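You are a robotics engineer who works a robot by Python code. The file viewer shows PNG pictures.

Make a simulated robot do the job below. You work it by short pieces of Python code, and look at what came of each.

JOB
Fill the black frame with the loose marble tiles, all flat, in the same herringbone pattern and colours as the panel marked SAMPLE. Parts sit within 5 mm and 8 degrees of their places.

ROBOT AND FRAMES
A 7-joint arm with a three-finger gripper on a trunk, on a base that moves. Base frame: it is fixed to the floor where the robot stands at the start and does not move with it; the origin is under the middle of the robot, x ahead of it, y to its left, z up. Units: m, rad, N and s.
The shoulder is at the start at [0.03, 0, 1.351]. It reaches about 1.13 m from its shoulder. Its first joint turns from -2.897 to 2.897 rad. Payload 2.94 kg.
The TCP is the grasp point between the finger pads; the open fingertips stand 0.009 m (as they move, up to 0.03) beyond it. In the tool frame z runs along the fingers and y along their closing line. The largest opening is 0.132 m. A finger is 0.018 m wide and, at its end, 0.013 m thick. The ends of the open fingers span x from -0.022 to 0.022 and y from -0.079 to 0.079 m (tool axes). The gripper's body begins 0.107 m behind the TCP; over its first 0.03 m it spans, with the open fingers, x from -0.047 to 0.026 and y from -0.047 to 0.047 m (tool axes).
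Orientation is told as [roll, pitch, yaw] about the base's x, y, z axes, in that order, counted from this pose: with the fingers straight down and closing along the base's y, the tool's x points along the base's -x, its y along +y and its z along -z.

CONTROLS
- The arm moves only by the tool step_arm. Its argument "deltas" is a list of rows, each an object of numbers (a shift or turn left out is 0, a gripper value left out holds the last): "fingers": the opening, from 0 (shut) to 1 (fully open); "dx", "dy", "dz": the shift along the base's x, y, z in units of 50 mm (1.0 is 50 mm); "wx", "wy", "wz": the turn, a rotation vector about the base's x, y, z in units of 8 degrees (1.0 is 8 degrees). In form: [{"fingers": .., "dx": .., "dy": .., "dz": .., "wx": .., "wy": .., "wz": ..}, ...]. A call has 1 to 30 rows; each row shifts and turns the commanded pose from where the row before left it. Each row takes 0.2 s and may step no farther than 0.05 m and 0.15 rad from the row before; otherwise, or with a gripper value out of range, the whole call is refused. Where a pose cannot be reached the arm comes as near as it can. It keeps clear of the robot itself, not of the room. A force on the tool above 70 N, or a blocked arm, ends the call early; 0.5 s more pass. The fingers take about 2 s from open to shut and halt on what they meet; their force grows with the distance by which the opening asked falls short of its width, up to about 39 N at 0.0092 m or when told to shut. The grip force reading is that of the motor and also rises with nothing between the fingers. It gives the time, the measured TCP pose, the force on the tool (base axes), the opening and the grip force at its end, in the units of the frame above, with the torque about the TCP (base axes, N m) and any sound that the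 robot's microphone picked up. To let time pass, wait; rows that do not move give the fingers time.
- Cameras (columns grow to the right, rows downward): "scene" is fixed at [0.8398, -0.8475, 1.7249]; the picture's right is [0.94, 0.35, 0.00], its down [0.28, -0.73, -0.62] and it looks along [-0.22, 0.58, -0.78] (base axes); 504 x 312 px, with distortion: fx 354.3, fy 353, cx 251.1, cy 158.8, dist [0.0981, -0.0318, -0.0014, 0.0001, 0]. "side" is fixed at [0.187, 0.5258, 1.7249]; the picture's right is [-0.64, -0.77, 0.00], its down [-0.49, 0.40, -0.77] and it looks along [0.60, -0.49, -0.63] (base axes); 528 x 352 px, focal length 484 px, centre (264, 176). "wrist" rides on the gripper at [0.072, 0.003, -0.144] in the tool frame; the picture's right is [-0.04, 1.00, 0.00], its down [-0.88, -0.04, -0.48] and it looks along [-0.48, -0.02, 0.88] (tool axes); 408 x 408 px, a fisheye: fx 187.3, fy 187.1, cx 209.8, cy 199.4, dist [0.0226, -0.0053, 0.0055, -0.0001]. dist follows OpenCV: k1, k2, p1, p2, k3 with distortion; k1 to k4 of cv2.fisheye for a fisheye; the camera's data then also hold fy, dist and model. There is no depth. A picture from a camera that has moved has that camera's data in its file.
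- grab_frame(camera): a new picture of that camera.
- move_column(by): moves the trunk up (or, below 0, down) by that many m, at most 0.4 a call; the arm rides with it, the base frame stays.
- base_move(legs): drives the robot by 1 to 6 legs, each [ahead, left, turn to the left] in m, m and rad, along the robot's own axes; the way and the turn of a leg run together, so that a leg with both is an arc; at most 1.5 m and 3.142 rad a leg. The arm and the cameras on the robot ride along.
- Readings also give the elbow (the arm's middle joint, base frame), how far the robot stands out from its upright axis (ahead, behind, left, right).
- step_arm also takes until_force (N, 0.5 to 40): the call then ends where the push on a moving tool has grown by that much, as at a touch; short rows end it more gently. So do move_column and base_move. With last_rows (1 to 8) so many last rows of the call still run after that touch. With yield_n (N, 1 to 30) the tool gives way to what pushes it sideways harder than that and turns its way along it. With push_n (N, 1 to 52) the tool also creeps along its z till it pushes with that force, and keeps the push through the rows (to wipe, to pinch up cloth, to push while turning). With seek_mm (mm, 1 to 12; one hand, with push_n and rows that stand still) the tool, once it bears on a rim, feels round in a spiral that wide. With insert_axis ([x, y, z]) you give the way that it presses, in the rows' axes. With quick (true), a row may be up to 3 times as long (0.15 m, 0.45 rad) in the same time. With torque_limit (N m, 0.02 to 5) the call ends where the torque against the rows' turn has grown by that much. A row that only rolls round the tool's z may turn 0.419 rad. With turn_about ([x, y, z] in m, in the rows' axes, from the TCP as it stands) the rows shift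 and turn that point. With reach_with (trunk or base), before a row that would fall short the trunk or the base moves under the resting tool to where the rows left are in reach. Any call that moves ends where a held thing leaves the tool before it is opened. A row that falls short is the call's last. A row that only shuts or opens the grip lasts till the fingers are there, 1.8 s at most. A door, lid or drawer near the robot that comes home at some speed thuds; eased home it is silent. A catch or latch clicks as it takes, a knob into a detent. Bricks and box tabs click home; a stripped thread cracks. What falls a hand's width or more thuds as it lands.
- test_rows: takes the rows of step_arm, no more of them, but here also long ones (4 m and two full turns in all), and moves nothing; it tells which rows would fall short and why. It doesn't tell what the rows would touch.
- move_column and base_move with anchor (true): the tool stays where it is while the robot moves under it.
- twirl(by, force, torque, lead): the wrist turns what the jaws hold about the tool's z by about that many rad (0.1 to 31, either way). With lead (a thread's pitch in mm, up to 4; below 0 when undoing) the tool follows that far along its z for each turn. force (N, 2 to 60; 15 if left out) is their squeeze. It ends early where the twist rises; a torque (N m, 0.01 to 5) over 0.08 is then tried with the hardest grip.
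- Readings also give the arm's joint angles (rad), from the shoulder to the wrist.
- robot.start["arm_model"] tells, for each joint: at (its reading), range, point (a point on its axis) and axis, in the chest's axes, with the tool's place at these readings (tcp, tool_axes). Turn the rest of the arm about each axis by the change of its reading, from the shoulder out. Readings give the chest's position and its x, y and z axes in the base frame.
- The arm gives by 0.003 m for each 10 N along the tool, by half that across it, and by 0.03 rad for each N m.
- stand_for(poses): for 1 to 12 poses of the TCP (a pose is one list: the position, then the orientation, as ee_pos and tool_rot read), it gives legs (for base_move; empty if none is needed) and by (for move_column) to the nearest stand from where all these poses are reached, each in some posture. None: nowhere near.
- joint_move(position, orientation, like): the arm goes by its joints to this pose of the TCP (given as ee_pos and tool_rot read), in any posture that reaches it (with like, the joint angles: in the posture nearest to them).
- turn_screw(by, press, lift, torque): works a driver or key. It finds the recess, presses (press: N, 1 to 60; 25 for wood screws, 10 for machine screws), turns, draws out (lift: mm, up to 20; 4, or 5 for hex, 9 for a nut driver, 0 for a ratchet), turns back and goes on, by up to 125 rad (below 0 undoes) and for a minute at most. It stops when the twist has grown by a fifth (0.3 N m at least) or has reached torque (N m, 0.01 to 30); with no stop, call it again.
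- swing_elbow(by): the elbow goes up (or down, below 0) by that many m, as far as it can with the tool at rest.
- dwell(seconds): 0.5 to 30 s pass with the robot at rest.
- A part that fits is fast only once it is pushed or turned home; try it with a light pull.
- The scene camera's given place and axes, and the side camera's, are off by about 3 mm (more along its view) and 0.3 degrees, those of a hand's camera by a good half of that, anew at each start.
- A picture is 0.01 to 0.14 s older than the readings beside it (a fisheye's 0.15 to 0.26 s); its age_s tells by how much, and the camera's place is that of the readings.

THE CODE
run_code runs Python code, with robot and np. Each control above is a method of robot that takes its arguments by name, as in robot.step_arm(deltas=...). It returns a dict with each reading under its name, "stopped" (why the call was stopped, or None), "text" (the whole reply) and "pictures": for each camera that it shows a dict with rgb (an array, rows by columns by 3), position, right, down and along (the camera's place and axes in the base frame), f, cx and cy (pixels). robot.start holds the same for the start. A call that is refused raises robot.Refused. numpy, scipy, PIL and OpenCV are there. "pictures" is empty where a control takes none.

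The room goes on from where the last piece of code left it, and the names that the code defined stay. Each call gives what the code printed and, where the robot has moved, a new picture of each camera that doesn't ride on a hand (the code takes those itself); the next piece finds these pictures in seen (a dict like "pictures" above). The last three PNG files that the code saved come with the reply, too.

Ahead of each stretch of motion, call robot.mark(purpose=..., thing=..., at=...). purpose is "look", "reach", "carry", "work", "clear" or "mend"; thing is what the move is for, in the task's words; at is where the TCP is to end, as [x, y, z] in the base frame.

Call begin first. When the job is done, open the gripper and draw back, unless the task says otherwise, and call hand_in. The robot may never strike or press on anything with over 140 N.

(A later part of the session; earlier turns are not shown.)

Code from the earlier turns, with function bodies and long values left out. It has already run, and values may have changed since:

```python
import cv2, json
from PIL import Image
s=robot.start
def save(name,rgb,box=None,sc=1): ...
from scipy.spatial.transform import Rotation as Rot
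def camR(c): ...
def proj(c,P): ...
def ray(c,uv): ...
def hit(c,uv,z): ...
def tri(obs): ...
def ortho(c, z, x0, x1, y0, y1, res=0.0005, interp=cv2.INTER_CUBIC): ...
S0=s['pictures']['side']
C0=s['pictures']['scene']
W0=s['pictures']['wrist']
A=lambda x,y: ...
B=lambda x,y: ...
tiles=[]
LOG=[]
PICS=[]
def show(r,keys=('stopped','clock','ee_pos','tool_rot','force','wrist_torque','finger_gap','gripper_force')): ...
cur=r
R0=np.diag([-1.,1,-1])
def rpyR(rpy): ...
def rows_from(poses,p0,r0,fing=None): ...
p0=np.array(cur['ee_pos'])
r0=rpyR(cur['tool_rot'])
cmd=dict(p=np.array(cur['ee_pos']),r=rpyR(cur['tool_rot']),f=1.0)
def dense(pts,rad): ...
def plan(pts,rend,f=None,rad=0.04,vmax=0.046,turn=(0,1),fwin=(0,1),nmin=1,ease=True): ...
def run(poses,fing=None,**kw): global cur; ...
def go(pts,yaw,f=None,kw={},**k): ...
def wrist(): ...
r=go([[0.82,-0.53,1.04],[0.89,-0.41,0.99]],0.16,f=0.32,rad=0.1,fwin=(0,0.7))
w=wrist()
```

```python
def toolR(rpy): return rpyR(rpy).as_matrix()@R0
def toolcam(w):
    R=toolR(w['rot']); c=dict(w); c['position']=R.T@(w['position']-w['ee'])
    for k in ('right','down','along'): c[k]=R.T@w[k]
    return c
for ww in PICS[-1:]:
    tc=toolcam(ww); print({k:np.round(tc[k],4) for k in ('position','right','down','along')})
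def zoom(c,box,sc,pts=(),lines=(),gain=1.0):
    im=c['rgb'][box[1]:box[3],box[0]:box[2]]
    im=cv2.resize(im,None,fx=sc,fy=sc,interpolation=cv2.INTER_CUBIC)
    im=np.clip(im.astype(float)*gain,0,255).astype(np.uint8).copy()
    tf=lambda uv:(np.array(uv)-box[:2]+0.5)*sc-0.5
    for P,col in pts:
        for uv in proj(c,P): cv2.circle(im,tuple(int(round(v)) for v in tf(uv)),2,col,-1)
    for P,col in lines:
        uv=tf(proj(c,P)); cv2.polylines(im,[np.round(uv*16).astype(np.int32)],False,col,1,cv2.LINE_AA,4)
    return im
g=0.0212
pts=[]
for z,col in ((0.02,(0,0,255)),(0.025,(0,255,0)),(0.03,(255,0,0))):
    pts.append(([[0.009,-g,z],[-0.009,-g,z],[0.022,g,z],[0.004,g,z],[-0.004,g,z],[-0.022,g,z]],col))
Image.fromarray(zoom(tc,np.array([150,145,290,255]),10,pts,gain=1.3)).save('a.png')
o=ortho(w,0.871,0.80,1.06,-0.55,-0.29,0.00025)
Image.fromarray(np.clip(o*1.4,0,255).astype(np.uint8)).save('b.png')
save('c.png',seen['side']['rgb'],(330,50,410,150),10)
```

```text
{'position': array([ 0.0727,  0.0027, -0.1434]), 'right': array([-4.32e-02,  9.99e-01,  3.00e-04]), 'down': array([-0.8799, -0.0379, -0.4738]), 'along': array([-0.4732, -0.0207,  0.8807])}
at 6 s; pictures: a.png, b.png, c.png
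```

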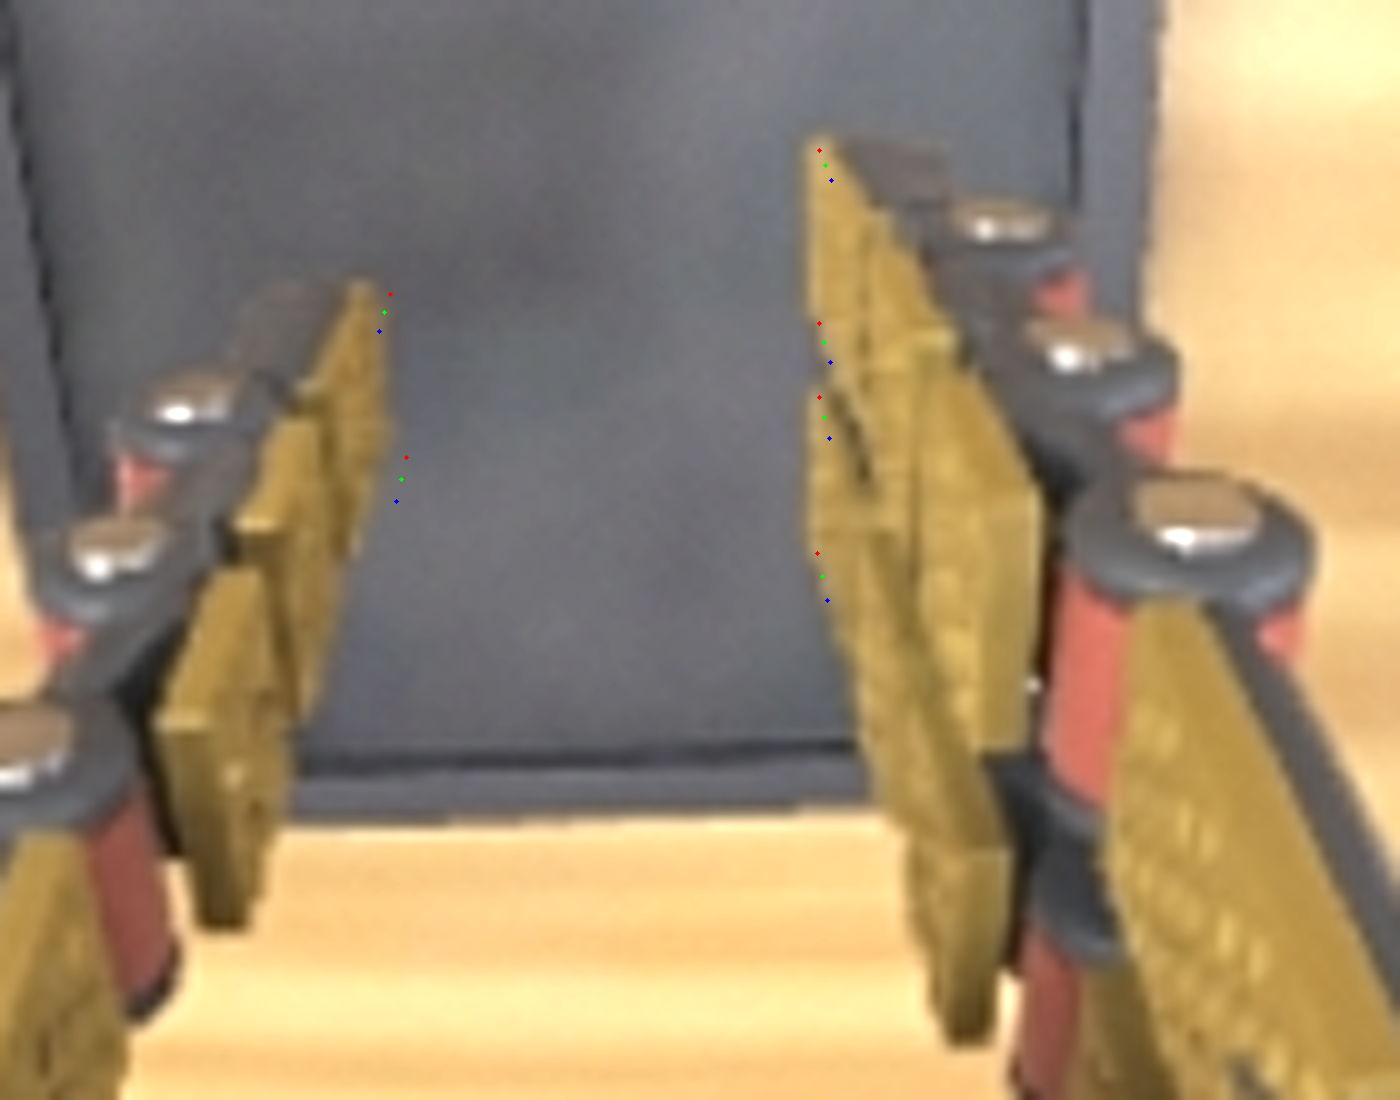

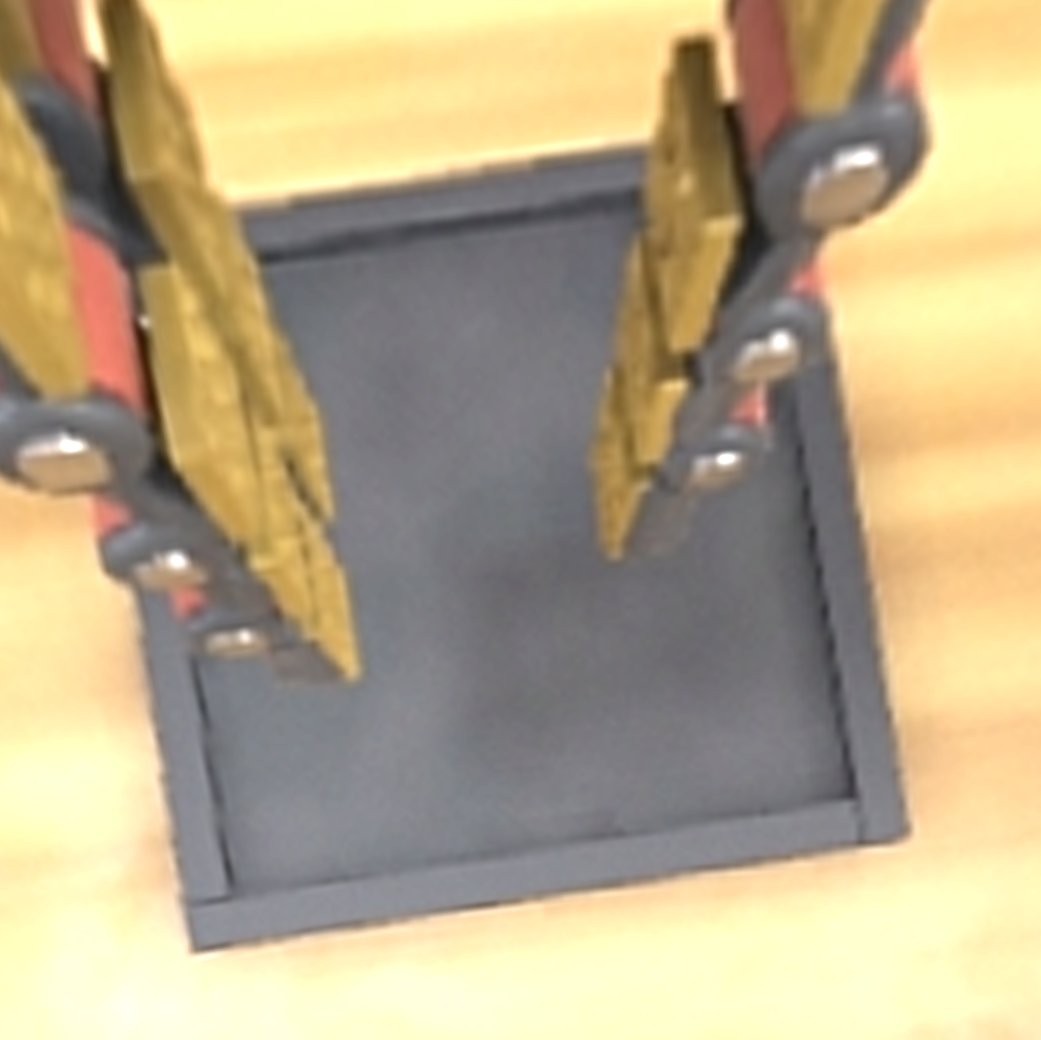

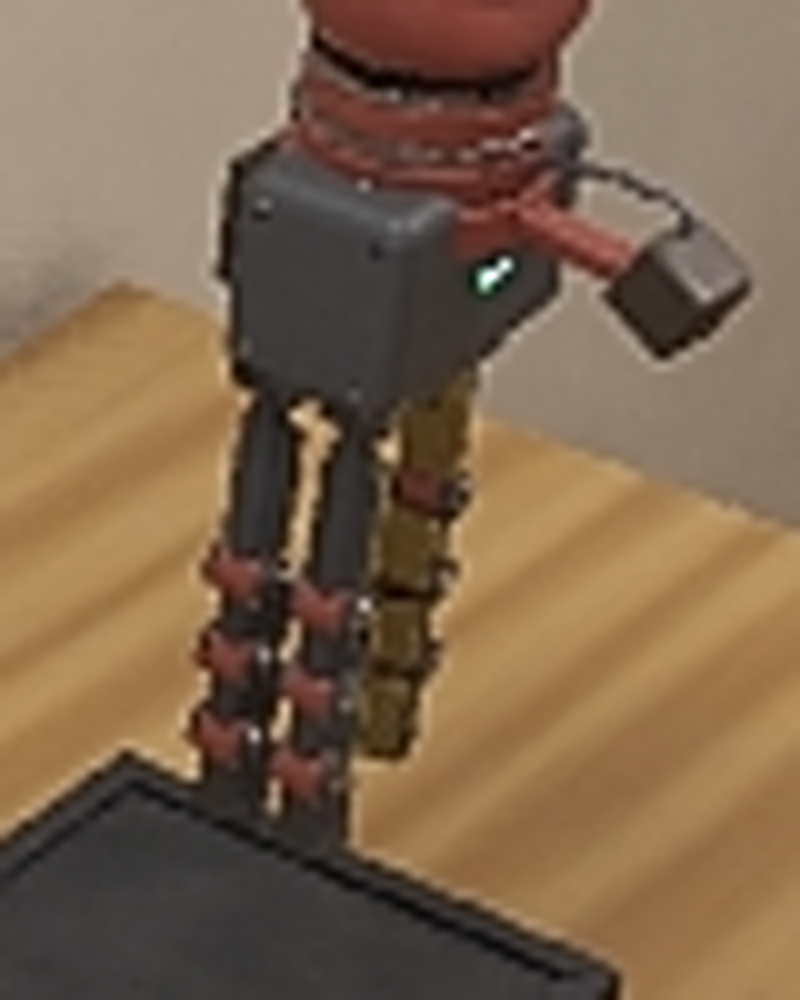

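```python
np.set_printoptions(precision=5,suppress=True,linewidth=160)
for i in range(3):
    q=robot.grab_frame(camera='wrist'); ww=q['pictures']['wrist']; print(ww['position'],ww['right'],ww['down'],ww['along'],ww['age_s'],np.abs(ww['rgb'].astype(int)-w['rgb']).mean())
print(repr(w['position']), w['position'][0])
print(seen.keys())
for ww,rr in ((W0,s),(PICS[0],None)):
    ww=dict(ww)
    if rr: ww['ee']=np.array(rr['ee_pos']); ww['rot']=np.array(rr['tool_rot'])
    else: ww['ee']=np.array([0.5675, -0.6639, 1.2055]); ww['rot']=np.array([0.002, 0.001, 0.003])
    tc=toolcam(ww); print({k:np.round(tc[k],4) for k in ('position','right','down','along')})
```

```text
[ 0.8198 -0.418   1.1367] [-0.1135  0.9935 -0.0013] [0.8749 0.1006 0.4738] [ 0.4708  0.0527 -0.8807] 0.184 19.85459318531334
[ 0.8198 -0.418   1.1367] [-0.1135  0.9935 -0.0013] [0.8749 0.1006 0.4738] [ 0.4708  0.0527 -0.8807] 0.184 3.4779612008201974
[ 0.8198 -0.418   1.1367] [-0.1135  0.9935 -0.0013] [0.8749 0.1006 0.4738] [ 0.4708  0.0527 -0.8807] 0.184 11.604817458028963
array([ 0.8198, -0.418 ,  1.1367]) 0.8198
dict_keys(['scene', 'side'])
{'position': array([ 0.0726,  0.0035, -0.145 ]), 'right': array([-0.0441,  0.9991,  0.0011]), 'down': array([-0.879 , -0.0383, -0.4752]), 'along': array([-0.4747, -0.022 ,  0.8798])}
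{'position': array([ 0.0723,  0.0045, -0.1449]), 'right': array([-0.0456,  0.999 ,  0.0014]), 'down': array([-0.8789, -0.0395, -0.4755]), 'along': array([-0.4749, -0.0228,  0.8798])}
at 6 s; pictures: none, as the robot has not moved
```

```python
import time
def wrist(n=6):
    ims=[]
    for i in range(n):
        w=robot.grab_frame(camera='wrist')['pictures']['wrist']; ims.append(w['rgb'].astype(np.float32))
    w=dict(w); w['f32']=np.mean(ims,0); w['rgb']=np.clip(w['f32']+0.5,0,255).astype(np.uint8)
    w['ee']=np.array(cur['ee_pos']); w['rot']=np.array(cur['tool_rot']); w['gap']=cur['finger_gap']; w['cmd']=cmd['p'].copy(); w['cmdr']=cmd['r']; PICS.append(w); return w
def fixed(name,n=8):
    ims=[]
    for i in range(n):
        w=robot.grab_frame(camera=name)['pictures'][name]; ims.append(w['rgb'].astype(np.float32))
    w=dict(w); w['f32']=np.mean(ims,0); w['rgb']=np.clip(w['f32']+0.5,0,255).astype(np.uint8); return w
WF=wrist(10); S1=fixed('side'); C1=fixed('scene')
robot.mark(purpose='reach',thing='white square marble tile',at=[0.887,-0.137,0.90])
r=go([[0.886,-0.17,0.955],[0.885,-0.1375,0.932]],0.14,rad=0.05)
show(r); print(r['joint angles'])
w=wrist(10); W1=w; print(w['position'],toolcam(w)['position'])
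save('a.png',w['rgb'],None,3)
```

```text
{'stopped': None, 'clock': 9.1, 'ee_pos': [0.8835, -0.1388, 0.9314], 'tool_rot': [-0.007, 0.002, 0.138], 'force': [0.4, -0.5, -0.7], 'wrist_torque': [-0.02, -0.01, 0.01], 'finger_gap': 0.0424, 'gripper_force': 0.1}
[-0.19, 0.707, 0.632, 1.241, -0.01, 0.557, 0.063]
[ 0.8127 -0.1432  1.0757] [ 0.07102  0.00437 -0.14419]
at 9 s; pictures: scene, side, a.png
```

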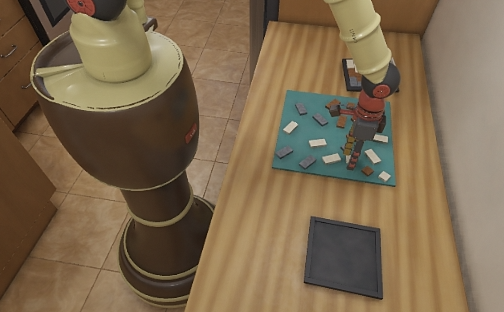

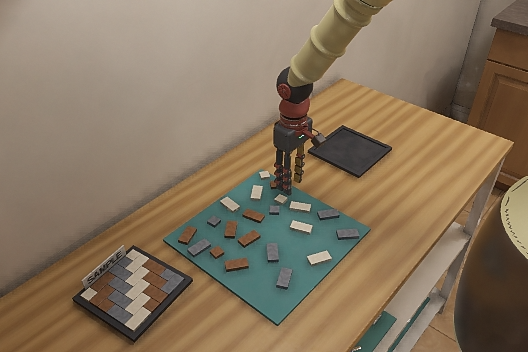

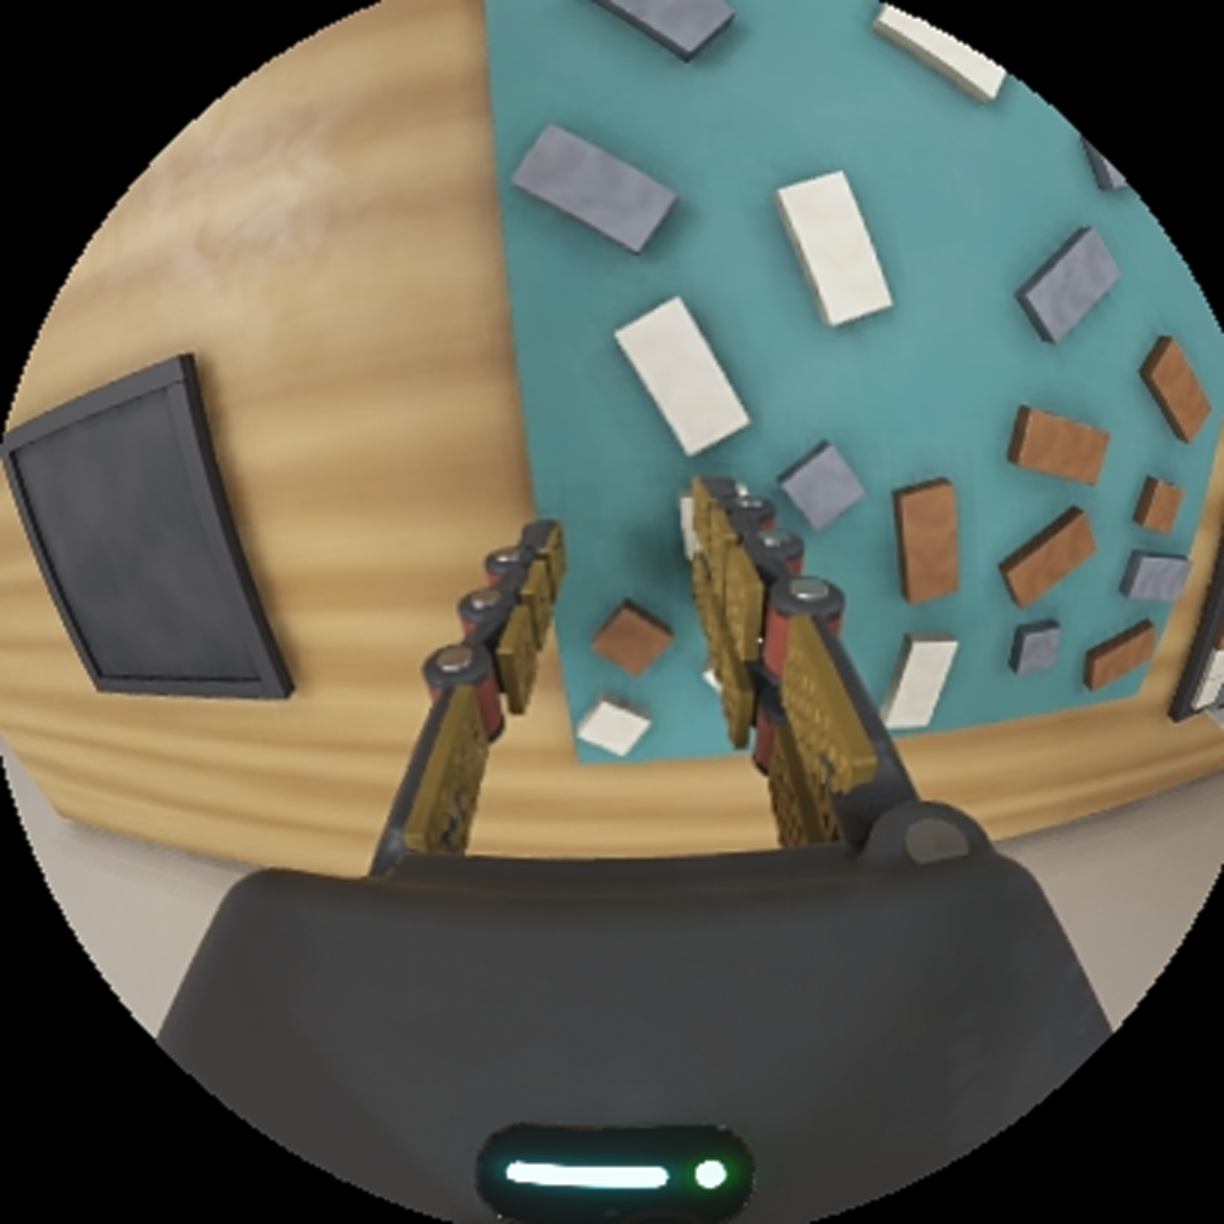

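```python
TW,TL=0.025,0.051
def rect(p,ang,l,w_,z,n=6):
    c,s_=np.cos(ang),np.sin(ang); C=np.array([[1,1],[-1,1],[-1,-1],[1,-1],[1,1]])*[l/2,w_/2]
    C=np.vstack([np.linspace(C[i],C[i+1],n) for i in range(4)])
    return np.c_[p[0]+C[:,0]*c-C[:,1]*s_,p[1]+C[:,0]*s_+C[:,1]*c,np.full(len(C),z)]
L=[(rect(t['p'],t['ang'],TL if t['kind']=='L' else TW,TW,0.876),(255,0,0)) for t in tiles]
L.append((rect([0.9258,-0.4157],0.162,0.18,0.18,0.871,20),(255,0,0)))
w2=wrist(2); print(w2['position'],w2['age_s'],W1['age_s'])
Image.fromarray(np.hstack([zoom(W1,np.array([0,0,408,300]),2,lines=L),zoom(w2,np.array([0,0,408,300]),2,lines=L)])).save('a.png')
Rt=toolR(cur['tool_rot']); ee=np.array(cur['ee_pos'])
tips=np.array([[0.009,-g,0.03],[-0.009,-g,0.03],[0.022,g,0.03],[0.004,g,0.03],[-0.004,g,0.03],[-0.022,g,0.03]])@Rt.T+ee
S2=fixed('side',3);C2=fixed('scene',3)
Image.fromarray(zoom(S2,np.array([240,130,340,230]),9,pts=[(tips,(255,0,0)),([W1['position']],(0,255,0))])).save('b.png')
Image.fromarray(zoom(C2,np.array([310,95,410,195]),9,pts=[(tips,(255,0,0)),([W1['position']],(0,255,0))])).save('c.png')
```

```text
[ 0.8127 -0.1432  1.0757] 0.212 0.212
at 9 s; pictures: a.png, b.png, c.png
```

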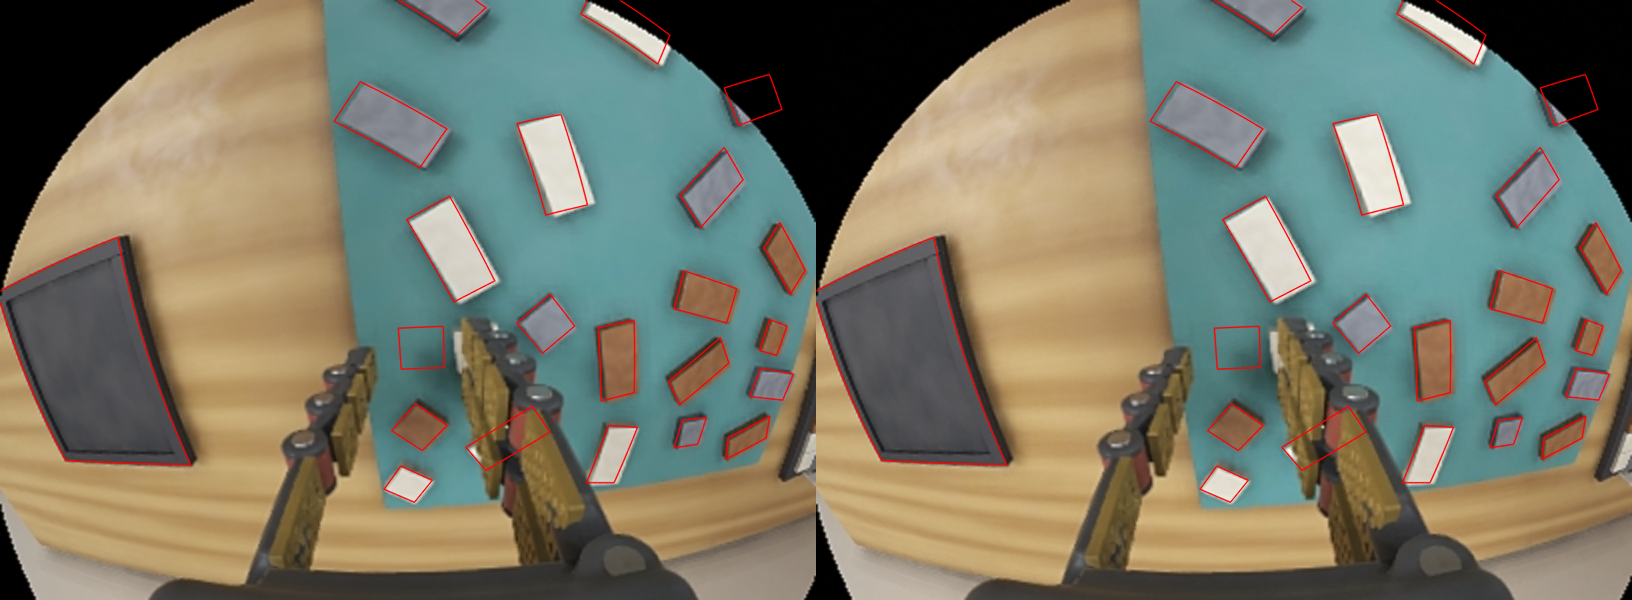

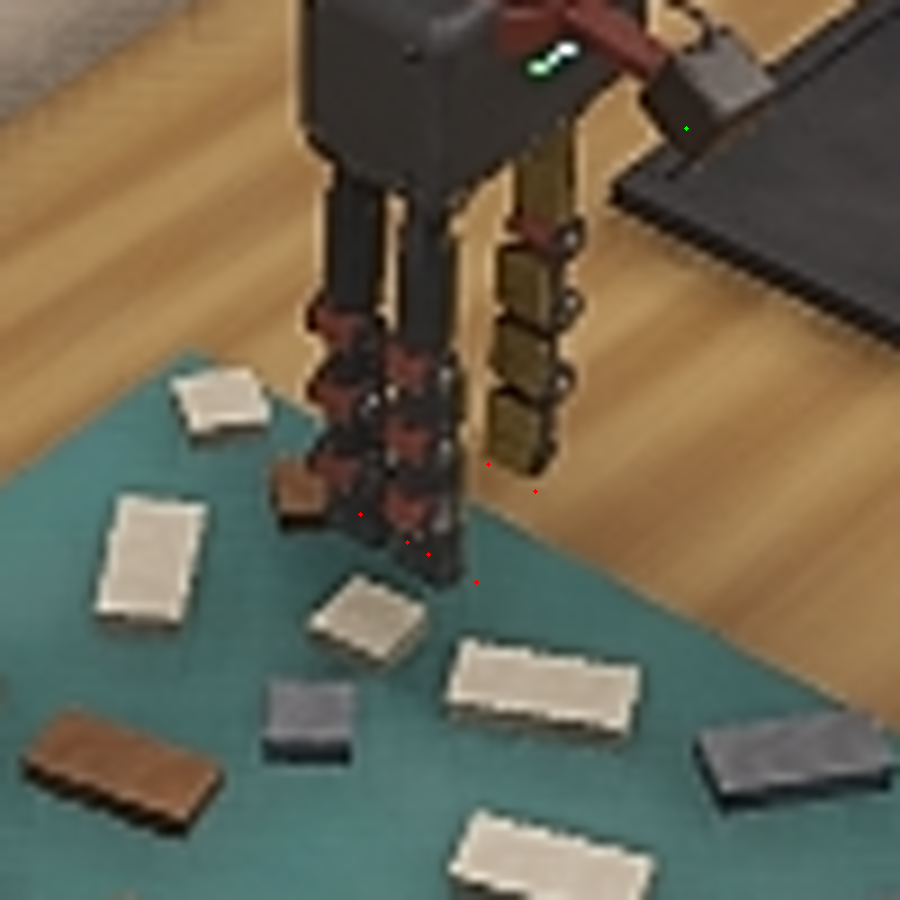

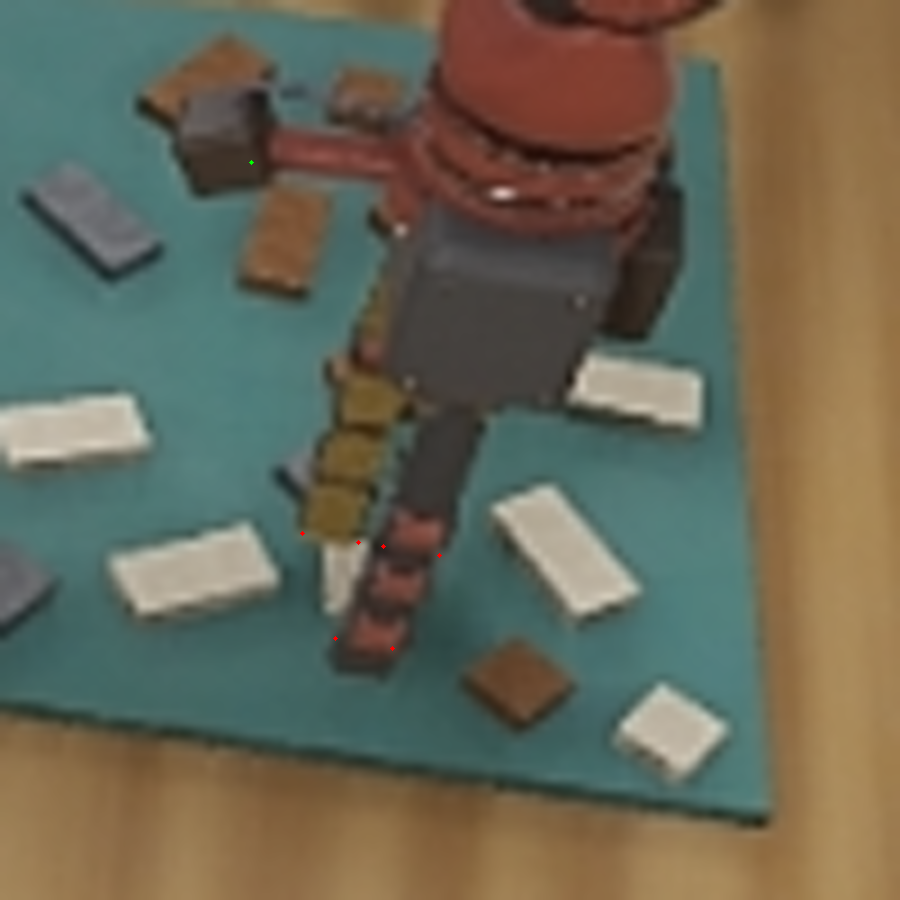

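```python
keep=dict(cmd); cmd['p']=LOG[-2]['cmd'].copy(); cmd['r']=rpyR(LOG[-2]['rpy'])
poses,_=plan([[0.886,-0.17,0.955],[0.885,-0.1375,0.932]],rpyR([0,0,0.14]),rad=0.05); cmd.update(keep)
print(np.array([p for p,_ in poses])); print(cur['text'])
S2=fixed('side',8)
o1=ortho(S1,0.876,0.80,1.02,-0.20,0.0,0.0003); o2=ortho(S2,0.876,0.80,1.02,-0.20,0.0,0.0003)
Image.fromarray(np.hstack([o1,o2])).save('a.png')
```

```text
[[ 0.88982 -0.39916  0.98842]
 [ 0.88934 -0.37024  0.9842 ]
 [ 0.88867 -0.33048  0.9784 ]
 [ 0.88801 -0.29072  0.9726 ]
 [ 0.88735 -0.25096  0.96681]
 [ 0.88668 -0.21121  0.96094]
 [ 0.88595 -0.17208  0.95199]
 [ 0.88528 -0.14644  0.93833]
 [ 0.885   -0.1375   0.932  ]]
clock: 9.1
ee_pos: [0.8835, -0.1388, 0.9314]
tool_rot: [-0.007, 0.002, 0.138]
force: [0.4, -0.5, -0.7]
wrist_torque: [-0.02, -0.01, 0.01]
finger_gap: 0.0424
gripper_force: 0.1
joint angles: [-0.19, 0.707, 0.632, 1.241, -0.01, 0.557, 0.063]
elbow: [0.625, -0.1883, 1.532]
joints allow a turn about the tool's z of: [2.967, -2.967]
trunk travel left (down, up): [-0.415, 0.125]
robot x, y, heading: [0.2326, -0.2593, 0.007]
stands out: [0.712, 0.289, 0.276, 0.27]
chest position: [0.2403, -0.2554, 1.3498]
chest axes: [[1.0, 0.0017, -0.0059], [-0.0017, 1.0, -0.0019], [0.0059, 0.0019, 1.0]]
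at 9 s; pictures: a.png
```

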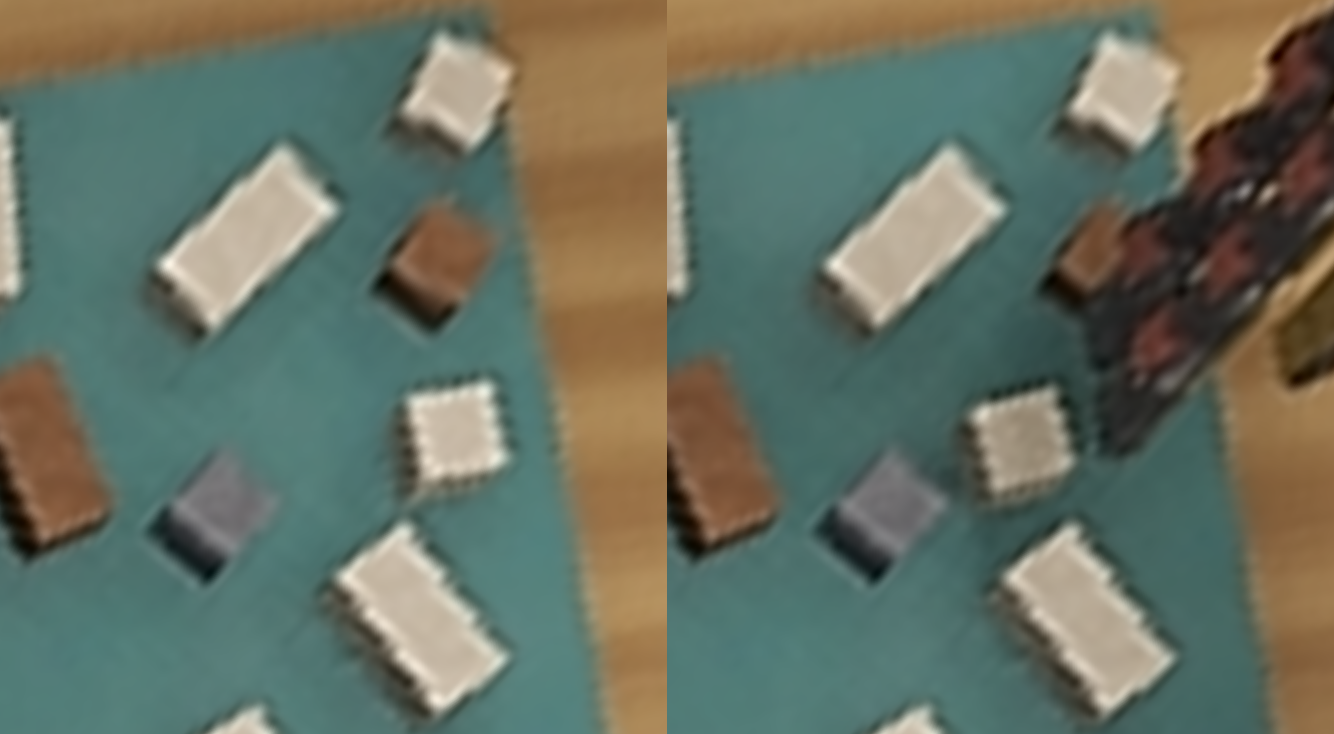

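```python
from scipy.special import erf
_RC={}
def camrays(c):
    key=(c['rgb'].shape,c['f'])
    if key not in _RC:
        H,W=c['rgb'].shape[:2]; u,v=np.meshgrid(np.arange(W),np.arange(H)); uv=np.c_[u.ravel(),v.ravel()].astype(float)
        c0=dict(c); c0.update(right=[1,0,0],down=[0,1,0],along=[0,0,1],position=[0,0,0])
        D=ray(c0,uv); _RC[key]=(D,ray(c0,uv+[.5,0])-ray(c0,uv-[.5,0]),ray(c0,uv+[0,.5])-ray(c0,uv-[0,.5]))
    return _RC[key]
def Phi(d,sg,a):
    return (1+a)*0.5*(1+erf(d/(sg*1.41421)))-a*0.5*(1+erf(d/(sg*1.41421*2.0)))
def qdist(V,rays):
    # V 4x3 in camera coords -> signed px distances (inside positive)
    N=np.cross(V,np.roll(V,-1,0)); N*=np.sign(N@V.mean(0))[:,None]
    D,Du,Dv=rays
    return (D@N.T)/np.sqrt((Du@N.T)**2+(Dv@N.T)**2+1e-30)
def qcov(V,rays,sg,a):
    d=qdist(V,rays); p=Phi(d,sg,a); return (p[:,0]+p[:,2]-1)*(p[:,1]+p[:,3]-1)
def boxV(x,y,ang,l,w_,z0,z1,tilt=None):
    c,s_=np.cos(ang),np.sin(ang); C=np.array([[1,1],[-1,1],[-1,-1],[1,-1]])*[l/2,w_/2]
    XY=np.c_[x+C[:,0]*c-C[:,1]*s_,y+C[:,0]*s_+C[:,1]*c]
    return np.r_[np.c_[XY,np.full(4,z1)],np.c_[XY,np.full(4,z0)]]
SIDES=[[0,1,5,4],[1,2,6,5],[2,3,7,6],[3,0,4,7]]
def visfaces(V,o):
    ctr=V.mean(0); out=[]
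    for f in SIDES:
        m=V[f].mean(0)
        if (m-ctr)@(o-m)>0: out.append(f)
    return out
def polymask(c,V,dil=0):
    # silhouette of a convex body
    pts=[]
    for i in range(len(V)):
        for j in range(i+1,len(V)): pts.append(np.linspace(V[i],V[j],2))
    m=np.zeros(c['rgb'].shape[:2],np.uint8)
    faces=[[0,1,2,3],[4,5,6,7]]+SIDES if len(V)==8 else [list(range(len(V)))]
    for f in faces:
        Q=np.vstack([np.linspace(V[f[k]],V[f[(k+1)%len(f)]],8) for k in range(len(f))])
        cv2.fillPoly(m,[np.round(np.clip(proj(c,Q),-2000,2000)*16).astype(np.int32)],1,cv2.LINE_8,4)
    return morph(m,dil)
def morph(m,d):
    m=m.astype(np.uint8)
    if d==0: return m>0
    k=cv2.getStructuringElement(cv2.MORPH_ELLIPSE,(2*abs(d)+1,2*abs(d)+1))
    return (cv2.dilate(m,k) if d>0 else cv2.erode(m,k))>0
# finger mask at gap 0.042 (px of the 3x picture)
def pm(polys,dil=2):
    m=np.zeros((408,408),np.uint8)
    for p in polys: cv2.fillPoly(m,[np.round((np.array(p,float)/3-1/3)*16).astype(np.int32)],1,cv2.LINE_8,4)
    return morph(m,dil)
PALM=[(120,1224),(160,1030),(235,880),(270,866),(380,872),(470,855),(850,843),(880,808),(930,798),(975,820),(1000,858),(1030,872),(1120,1040),(1120,1224)]
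FL=[(527,521),(561,517),(568,565),(545,645),(526,714),(503,738),(488,745),(468,858),(370,876),(428,700),(422,655),(457,630),(460,595),(484,585),(484,553),(520,545)]
FR=[(692,476),(734,478),(738,492),(772,500),(778,526),(803,538),(808,572),(845,590),(846,635),(915,800),(850,848),(775,848),(766,775),(752,750),(733,748),(705,650),(691,595)]
u_,v_=np.meshgrid(np.arange(408),np.arange(408))
OUT=(np.hypot(u_-209.8,v_-199.4)>207)|(u_<2)|(v_<2)|(u_>405)
MOPEN=pm([PALM,FL,FR])|OUT
im=W1['rgb'].copy(); im[MOPEN]=im[MOPEN]//2+np.array([100,0,0],np.uint8); save('a.png',im,None,2)
e=W1['f32'][105:135,200:240].mean(2)
print(np.round(W1['f32'][125,205:245,0])); print(np.round(WF['f32'][110:132,200,0]))
```

```text
[ 85.  83.  81.  80.  77.  75.  70.  79. 148. 199. 217. 215. 214. 212. 212. 211. 211. 211. 212. 213. 214. 214. 214. 215. 215. 215. 215. 215. 215. 214. 215.
 215. 215. 215. 218. 218. 162.  78.  68.  76.]
[191. 190. 187. 185. 178. 171. 167. 142.  98.  95.  94.  94.  93.  93.  93.  90.  83.  79.  84.  87.  88.  87.]
at 9 s; pictures: a.png
```

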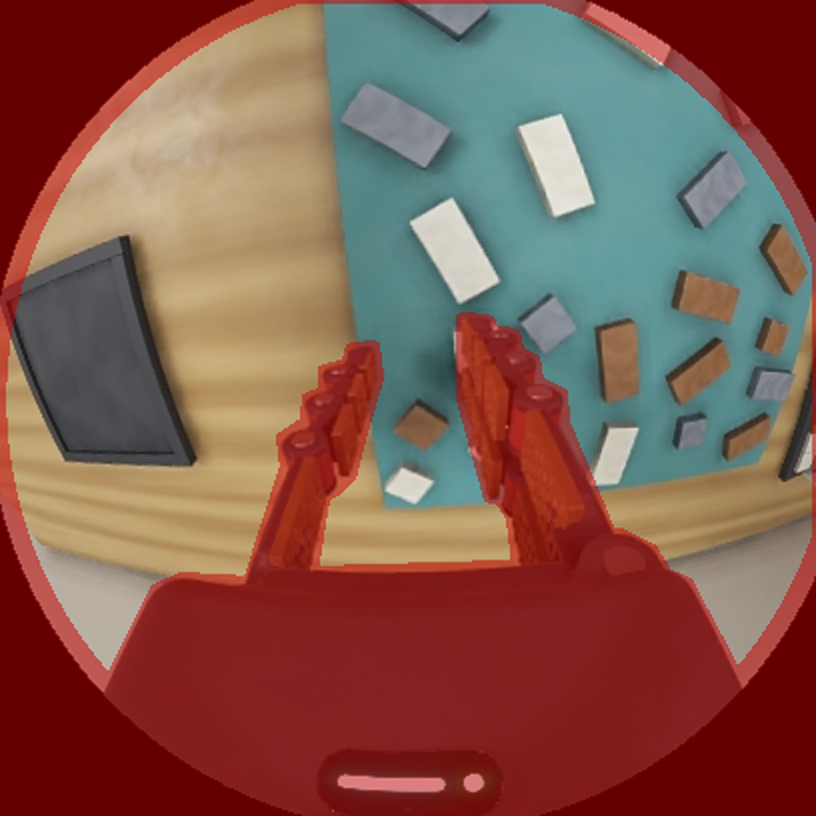

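```python
PR={}; PRI={}
def setp(n,v,sig=None,mean=None):
    PR[n]=float(v)
    if sig is not None: PRI[n]=(float(v if mean is None else mean),sig)
for k in 'xyz': setp('mt'+k,0,0.0017); setp('mr'+k,0,0.003)
class View:
    def __init__(s,name,c,mask,wr=True,st=0.0006,sr=0.0015):
        s.name=name; s.c=c; s.wr=wr; s.mask=mask if mask is not None else np.zeros(c['rgb'].shape[:2],bool)
        s.img=c['f32'] if 'f32' in c else c['rgb'].astype(np.float32); s.R=camR(c); s.o=np.array(c['position'],float)
        s.own=[name+'_t'+k for k in 'xyz']+[name+'_r'+k for k in 'xyz']
        for n in s.own[:3]: setp(n,0,st)
        for n in s.own[3:]: setp(n,0,sr)
        s.deps=s.own+(['mtx','mty','mtz','mrx','mry','mrz'] if wr else []); s.sg=0.55 if wr else 0.5; s.a=0.0 if wr else 0.5
    def pose(s,P):
        v=[P[n] for n in s.deps]; Rw=s.R.T; o=s.o+v[:3]
        if s.wr: o=o+Rw@np.array(v[6:9]); Rw=Rw@cv2.Rodrigues(np.array(v[9:12]))[0]
        Rw=cv2.Rodrigues(np.array(v[3:6]))[0]@Rw
        return Rw,o
    def cam(s,P=None):
        Rw,o=s.pose(PR if P is None else P); c=dict(s.c); c.update(position=o,right=Rw[:,0],down=Rw[:,1],along=Rw[:,2]); return c
class Patch:
    def __init__(s,view,fun,deps,idx,blur=0,tag='',sig=12.,shadow=True):
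        s.v=view; s.fun=fun; s.deps=list(dict.fromkeys(view.deps+deps)); s.idx=idx; s.tag=tag; s.sig=sig; s.shadow=shadow
        s.rays=tuple(a[idx] for a in camrays(view.c))
        img=view.img if blur==0 else cv2.GaussianBlur(view.img,(0,0),blur)
        s.I=img.reshape(-1,3)[idx].astype(float); s.sg=np.hypot(view.sg,blur); s.a=view.a if blur==0 else 0
        W=view.img.shape[1]; uv=np.c_[idx%W,idx//W].astype(float); s.uv=(uv-uv.mean(0))/20
        s.faces=visfaces(fun(PR),view.pose(PR)[1]); s.w=np.ones(len(idx))
    def design(s,P):
        Rw,o=s.v.pose(P); V=(s.fun(P)-o)@Rw
        cs=[qcov(V[:4],s.rays,s.sg,s.a)]+[qcov(V[f],s.rays,s.sg,s.a) for f in s.faces]
        bg=1-sum(cs); cols=cs+[bg,bg*s.uv[:,0],bg*s.uv[:,1]]
        if s.shadow:
            d=np.maximum(-qdist(V[4:],s.rays),0); cols.append(bg*np.exp(-np.sqrt((d*d).sum(1))/4))
        return np.stack(cols,1),len(cs)
    def res(s,P):
        A,nf=s.design(P); K=np.zeros((A.shape[1],A.shape[1]))
        for j in range(1,nf): K[j,j]=1.0; K[j,0]=-0.65
        for j in range(nf+1,A.shape[1]): K[j,j]=0.3
        Aw=A*s.w[:,None]; Iw=s.I*s.w[:,None]
        col=np.linalg.solve(Aw.T@Aw+K.T@K+1e-6*np.eye(len(K)),Aw.T@Iw); s.col=col
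        return np.r_[(Aw@col-Iw).ravel(),(K@col).ravel()]/s.sig
    def reweight(s):
        s.w=np.ones(len(s.idx)); r=s.res(PR)[:3*len(s.idx)].reshape(-1,3)*s.sig; e=np.sqrt((r*r).mean(1)); s.rms=np.sqrt((e*e).mean()); s.w=1/np.sqrt(1+(e/20)**2)
def solve(patches,free,iters=6,verbose=False,robust=True):
    free=list(dict.fromkeys(free)); ix={n:i for i,n in enumerate(free)}; lam=1e-4
    for it in range(iters):
        H=np.zeros((len(free),)*2); g_=np.zeros(len(free)); cost=0
        for p in patches:
            if robust: p.reweight()
            r=p.res(PR); cost+=r@r; ds=[n for n in p.deps if n in ix]
            if not ds: continue
            J=[]
            for n in ds:
                Q=dict(PR); h=2e-5; Q[n]+=h; J.append((p.res(Q)-r)/h)
            J=np.array(J); ii=[ix[n] for n in ds]; H[np.ix_(ii,ii)]+=J@J.T; g_[ii]+=J@r
        for n,i in ix.items():
            m,sg=PRI.get(n,(PR[n],0.05)); H[i,i]+=1/sg**2; g_[i]+=(PR[n]-m)/sg**2
        d=-np.linalg.solve(H+lam*np.diag(np.diag(H))*0.01,g_)
        for n,i in ix.items(): PR[n]+=d[i]
        if verbose: print(it,round(cost),np.abs(d).max().round(5))
        if np.abs(d).max()<3e-5: break
    return dict(zip(free,np.sqrt(np.diag(np.linalg.inv(H)))))
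setp('tw',0.025,0.003); setp('tl',0.051,0.003); setp('ztop',0.876,0.005); setp('th',0.010,0.003)
setp('ztab',0.860,0.005); setp('fh',0.011,0.004); setp('fx',0.9258); setp('fy',-0.4157); setp('fa',0.162); setp('fo',0.18,0.005)
setp('mx',0.816); setp('my',-0.006); setp('ma',0.171); setp('ms',0.36,0.005)
for col in 'WBG': setp('bias'+col,0,0.0003)
tiles.append(dict(col='W',kind='S',p=np.array([0.885,-0.107,0.876]),ang=np.radians(14)))  # 21 = tile 10 after its shift
for i,t in enumerate(tiles): setp(f't{i}x',t['p'][0]); setp(f't{i}y',t['p'][1]); setp(f't{i}a',t['ang'])
def tilefun(i):
    t=tiles[i]; ln='tl' if t['kind']=='L' else 'tw'; b='bias'+t['col']
    return (lambda P:boxV(P[f't{i}x'],P[f't{i}y'],P[f't{i}a'],P[ln]+P[b],P['tw']+P[b],P['ztop']-P['th'],P['ztop'])),[f't{i}x',f't{i}y',f't{i}a',ln,'tw','ztop','th',b]
framefun=(lambda P:boxV(P['fx'],P['fy'],P['fa'],P['fo'],P['fo'],P['ztab'],P['ztab']+P['fh'])),['fx','fy','fa','fo','ztab','fh']
matfun=(lambda P:boxV(P['mx'],P['my'],P['ma'],P['ms'],P['ms'],P['ztab'],P['ztop']-P['th'])),['mx','my','ma','ms','ztab','ztop','th']
def inview(c,V,maxang=1.35):
    X=(V-c['position'])@camR(c).T; return (np.arctan2(np.hypot(X[:,0],X[:,1]),X[:,2])<maxang).any()
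def tile_patches(v,ids,blur=0,mar=3,minfrac=0.3,only=None):
    c=v.cam(); out=[]; M={}
    for i in ids:
        V=tilefun(i)[0](PR)
        if inview(c,V): M[i]=polymask(c,V)
    mm=polymask(c,matfun[0](PR)[:4],-1)
    for i,m in M.items():
        if only is not None and i not in only: continue
        oth=np.zeros_like(m)
        for j in M:
            if j!=i: oth|=M[j]
        reg=morph(m,mar); inner=polymask(c,tilefun(i)[0](PR)[:4],-(mar+1)); reg&=~inner
        ok=reg&~morph(oth,2)&~v.mask&(mm|m)
        if ok.sum()>40 and ok.sum()>minfrac*reg.sum():
            f,d=tilefun(i); out.append(Patch(v,f,d,np.flatnonzero(ok),blur,tag=f'{v.name}:t{i}'))
    return out
def outline_patches(v,fd,blur=0,mar=3,cell=28,excl=None,tag='',sig=12.):
    c=v.cam(); V=fd[0](PR)
    if not inview(c,V): return []
    reg=polymask(c,V,mar)&~polymask(c,V[:4],-mar)&~v.mask
    reg[:2]=False; reg[-2:]=False; reg[:,:2]=False; reg[:,-2:]=False
    if excl is not None: reg&=~excl
    idx=np.flatnonzero(reg); W=reg.shape[1]; key=(idx%W)//cell*100+(idx//W)//cell; out=[]
    for k in np.unique(key):
        ii=idx[key==k]
        if len(ii)<45: continue
        p=Patch(v,fd[0],fd[1],ii,blur,tag=f'{v.name}:{tag}',shadow=v.wr,sig=sig); A,nf=p.design(PR)
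        if A[:,0].sum()>8 and A[:,nf].sum()>12: out.append(p)
    return out
def tilesmask(v,ids,d=3):
    c=v.cam(); m=np.zeros(v.mask.shape,bool)
    for i in ids:
        V=tilefun(i)[0](PR)
        if inview(c,V): m|=polymask(c,V)
    return morph(m,d)
VS=View('S',S0,None,False,0.003,0.005); VC=View('C',C0,None,False,0.003,0.005)
VF=View('wF',WF,MOPEN); V1=View('w1',W1,MOPEN)
ids0=list(range(21)); ids1=[i for i in range(22) if i!=10]
BA=[(VS,ids0),(VC,ids0),(VF,ids0),(V1,ids1)]
def allpatches(BA,blur,mar):
    ps=[]
    for v,ids in BA:
        ps+=tile_patches(v,ids,blur,mar)+outline_patches(v,framefun,blur,mar,tag='fr')+outline_patches(v,matfun,blur,mar,excl=tilesmask(v,ids),tag='mat',cell=50)
    return ps
t0=time.time()
for blur,mar,it in ((1.2,4,4),(0,3,5)):
    ps=allpatches(BA,blur,mar); free=[n for p in ps for n in p.deps]
    if blur: free=[n for n in free if n not in ('tw','tl','th','fh') and not n.startswith('bias')]
    sd=solve(ps,free,it,True); print(len(ps),time.time()-t0)
for n in ['tw','tl','th','ztop','ztab','fh','fx','fy','fa','fo','mx','my','ma','ms','biasW','biasB','biasG','mtx','mty','mtz','mrx','mry','mrz']+VS.own+VC.own+VF.own+V1.own: print(n,round(PR[n],5),round(sd[n],5))
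```

```text
0 56425 0.06367
1 25787 0.0342
2 19986 0.01075
3 19665 0.00415
150 14.342733144760132
0 42637 0.0385
1 38624 0.02295
2 38402 0.01346
3 38373 0.00487
4 38367 0.00352
150 30.449904441833496
tw 0.02513 0.00017
tl 0.05113 0.00018
th 0.00922 2e-05
ztop 0.86056 0.00082
ztab 0.84461 0.00083
fh 0.01101 6e-05
fx 0.93819 0.00047
fy -0.39081 0.00042
fa 0.17149 0.00099
fo 0.18092 0.00017
mx 0.82191 0.00035
my 0.01751 0.00026
ma 0.18359 0.00099
ms 0.36204 0.00034
biasW 0.00042 0.00017
biasB -0.00037 0.00017
biasG -0.00021 0.00017
mtx 0.01931 0.00051
mty 0.0031 0.00051
mtz 0.01959 0.0008
mrx 0.00181 0.00102
mry 0.00651 0.00108
mrz -0.01147 0.00124
S_tx -0.00634 0.00089
S_ty 0.01031 0.00083
S_tz -0.01644 0.00083
S_rx 0.00181 0.00017
S_ry -0.00126 0.00019
S_rz 0.01672 0.00098
C_tx 0.01614 0.00079
C_ty 0.02279 0.00079
C_tz -0.01413 0.00088
C_rx 0.00099 0.00028
C_ry -0.00162 0.00031
C_rz 0.01014 0.00096
wF_tx 0.00278 0.00043
wF_ty 0.0007 0.00044
wF_tz -0.00132 0.00038
wF_rx -0.0002 0.001
wF_ry -0.00161 0.00101
wF_rz 0.0011 0.001
w1_tx -0.00084 0.00042
w1_ty 0.00116 0.00043
w1_tz -0.00042 0.00037
w1_rx 0.00031 0.001
w1_ry 0.00187 0.00101
w1_rz 0.00202 0.001
at 9 s; pictures: none, as the robot has not moved
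```

```python
def solve(patches,free,iters=6,verbose=False,robust=True):
    free=list(dict.fromkeys(free)); ix={n:i for i,n in enumerate(free)}
    for it in range(iters):
        H=np.zeros((len(free),)*2); g_=np.zeros(len(free)); cost=0
        for p in patches:
            if robust: p.reweight()
            r=p.res(PR); cost+=r@r; ds=[n for n in p.deps if n in ix]
            if not ds: continue
            J=[]; Q=dict(PR); h=2e-8
            for n in ds:
                Q[n]+=h; J.append((p.res(Q)-r)/h); Q[n]=PR[n]
            J=np.array(J); ii=[ix[n] for n in ds]; H[np.ix_(ii,ii)]+=J@J.T; g_[ii]+=J@r
        for n,i in ix.items():
            m,sg=PRI.get(n,(PR[n],0.05)); H[i,i]+=1/sg**2; g_[i]+=(PR[n]-m)/sg**2
        d=-np.linalg.solve(H,g_)
        for n,i in ix.items(): PR[n]+=d[i]
        if verbose: print(it,round(cost),np.abs(d).max().round(5))
        if np.abs(d).max()<5e-5: break
    return dict(zip(free,np.sqrt(np.diag(np.linalg.inv(H)))))
for blur,mar,it in ((0,3,3),(0,3,3)):
    ps=allpatches(BA,blur,mar); free=[n for p in ps for n in p.deps]
    sd=solve(ps,free,it,True)
GL=['tw','tl','th','ztop','ztab','fh','fx','fy','fa','fo','mx','my','ma','ms','biasW','biasB','biasG','mtx','mty','mtz','mrx','mry','mrz']
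def rep(ns): print(', '.join(f"{n} {PR[n]:.5f}({sd.get(n,0)*1e3:.2f})" for n in ns))
rep(GL)
for v in (VS,VC,VF,V1): rep(v.own)
def tilelines(ids,col=(255,0,0)): return [(rect([PR[f't{i}x'],PR[f't{i}y']],PR[f't{i}a'],PR['tl'] if tiles[i]['kind']=='L' else PR['tw'],PR['tw'],PR['ztop']),col) for i in ids]
Image.fromarray(zoom(V1.cam(),np.array([150,0,408,260]),5,lines=tilelines(ids1))).save('a.png')
print([(p.tag,round(p.rms,1)) for p in ps if p.v is V1])
```

```text
0 37757 0.02317
1 37769 0.01131
2 37719 0.01318
0 37824 0.01183
1 37819 0.01566
2 37813 0.01593
tw 0.02505(0.18), tl 0.05104(0.19), th 0.00918(0.03), ztop 0.87672(1.46), ztab 0.86081(1.47), fh 0.01089(0.06), fx 0.92677(1.42), fy -0.41328(1.42), fa 0.15713(1.53), fo 0.18079(0.32), mx 0.81657(1.40), my -0.00369(1.41), ma 0.16955(1.52), ms 0.36190(0.63), biasW 0.00047(0.17), biasB -0.00030(0.17), biasG -0.00017(0.17), mtx 0.00003(1.34), mty 0.00080(1.31), mtz 0.00134(1.32), mrx 0.00126(1.02), mry 0.00078(1.19), mrz 0.00005(1.55)
S_tx -0.00279(1.98), S_ty -0.00218(2.04), S_tz 0.00103(1.49), S_rx 0.00226(0.17), S_ry 0.00039(0.21), S_rz 0.00241(1.52)
C_tx -0.00173(1.67), C_ty 0.00154(1.73), C_tz 0.00069(1.49), C_rx 0.00156(0.28), C_ry -0.00203(0.32), C_rz -0.00424(1.52)
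wF_tx -0.00023(0.47), wF_ty -0.00004(0.49), wF_tz -0.00052(0.42), wF_rx -0.00027(1.01), wF_ry -0.00125(1.01), wF_rz -0.00042(1.02)
w1_tx 0.00039(0.47), w1_ty 0.00006(0.48), w1_tz 0.00042(0.43), w1_rx 0.00044(1.01), w1_ry 0.00158(1.01), w1_rz 0.00050(1.02)
[('w1:t0', np.float64(6.3)), ('w1:t1', np.float64(4.5)), ('w1:t2', np.float64(7.9)), ('w1:t4', np.float64(7.4)), ('w1:t5', np.float64(6.0)), ('w1:t6', np.float64(8.2)), ('w1:t7', np.float64(6.2)), ('w1:t8', np.float64(6.8)), ('w1:t9', np.float64(7.0)), ('w1:t11', np.float64(6.5)), ('w1:t12', np.float64(7.0)), ('w1:t13', np.float64(7.0)), ('w1:t14', np.float64(6.1)), ('w1:t15', np.float64(5.7)), ('w1:t16', np.float64(6.4)), ('w1:t17', np.float64(6.2)), ('w1:t19', np.float64(6.3)), ('w1:t20', np.float64(7.1)), ('w1:t21', np.float64(10.3)), ('w1:fr', np.float64(4.5)), ('w1:fr', np.float64(8.0)), ('w1:fr', np.float64(8.6)), ('w1:fr', np.float64(4.6)), ('w1:fr', np.float64(6.1)), ('w1:fr', np.float64(10.3)), ('w1:fr', np.float64(5.3)), ('w1:fr', np.float64(4.3)), ('w1:fr', np.float64(5.0)), ('w1:fr', np.float64(5.8)), ('w1:fr', np.float64(7.3)), ('w1:mat', np.float64(6.1)), ('w1:mat', np.float64(5.7)), ('w1:mat', np.float64(5.6)), ('w1:mat', np.float64(4.9)), ('w1:mat', np.float64(8.5)), ('w1:mat', np.float64(4.7)), ('w1:mat', np.float64(5.2)), ('w1:mat', np.float64(4.3)), ('w1:mat', np.float64(5.4)), ('w1:mat', np.float64(5.8)), ('w1:mat', np.float64(8.6))]
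at 9 s; pictures: a.png
```

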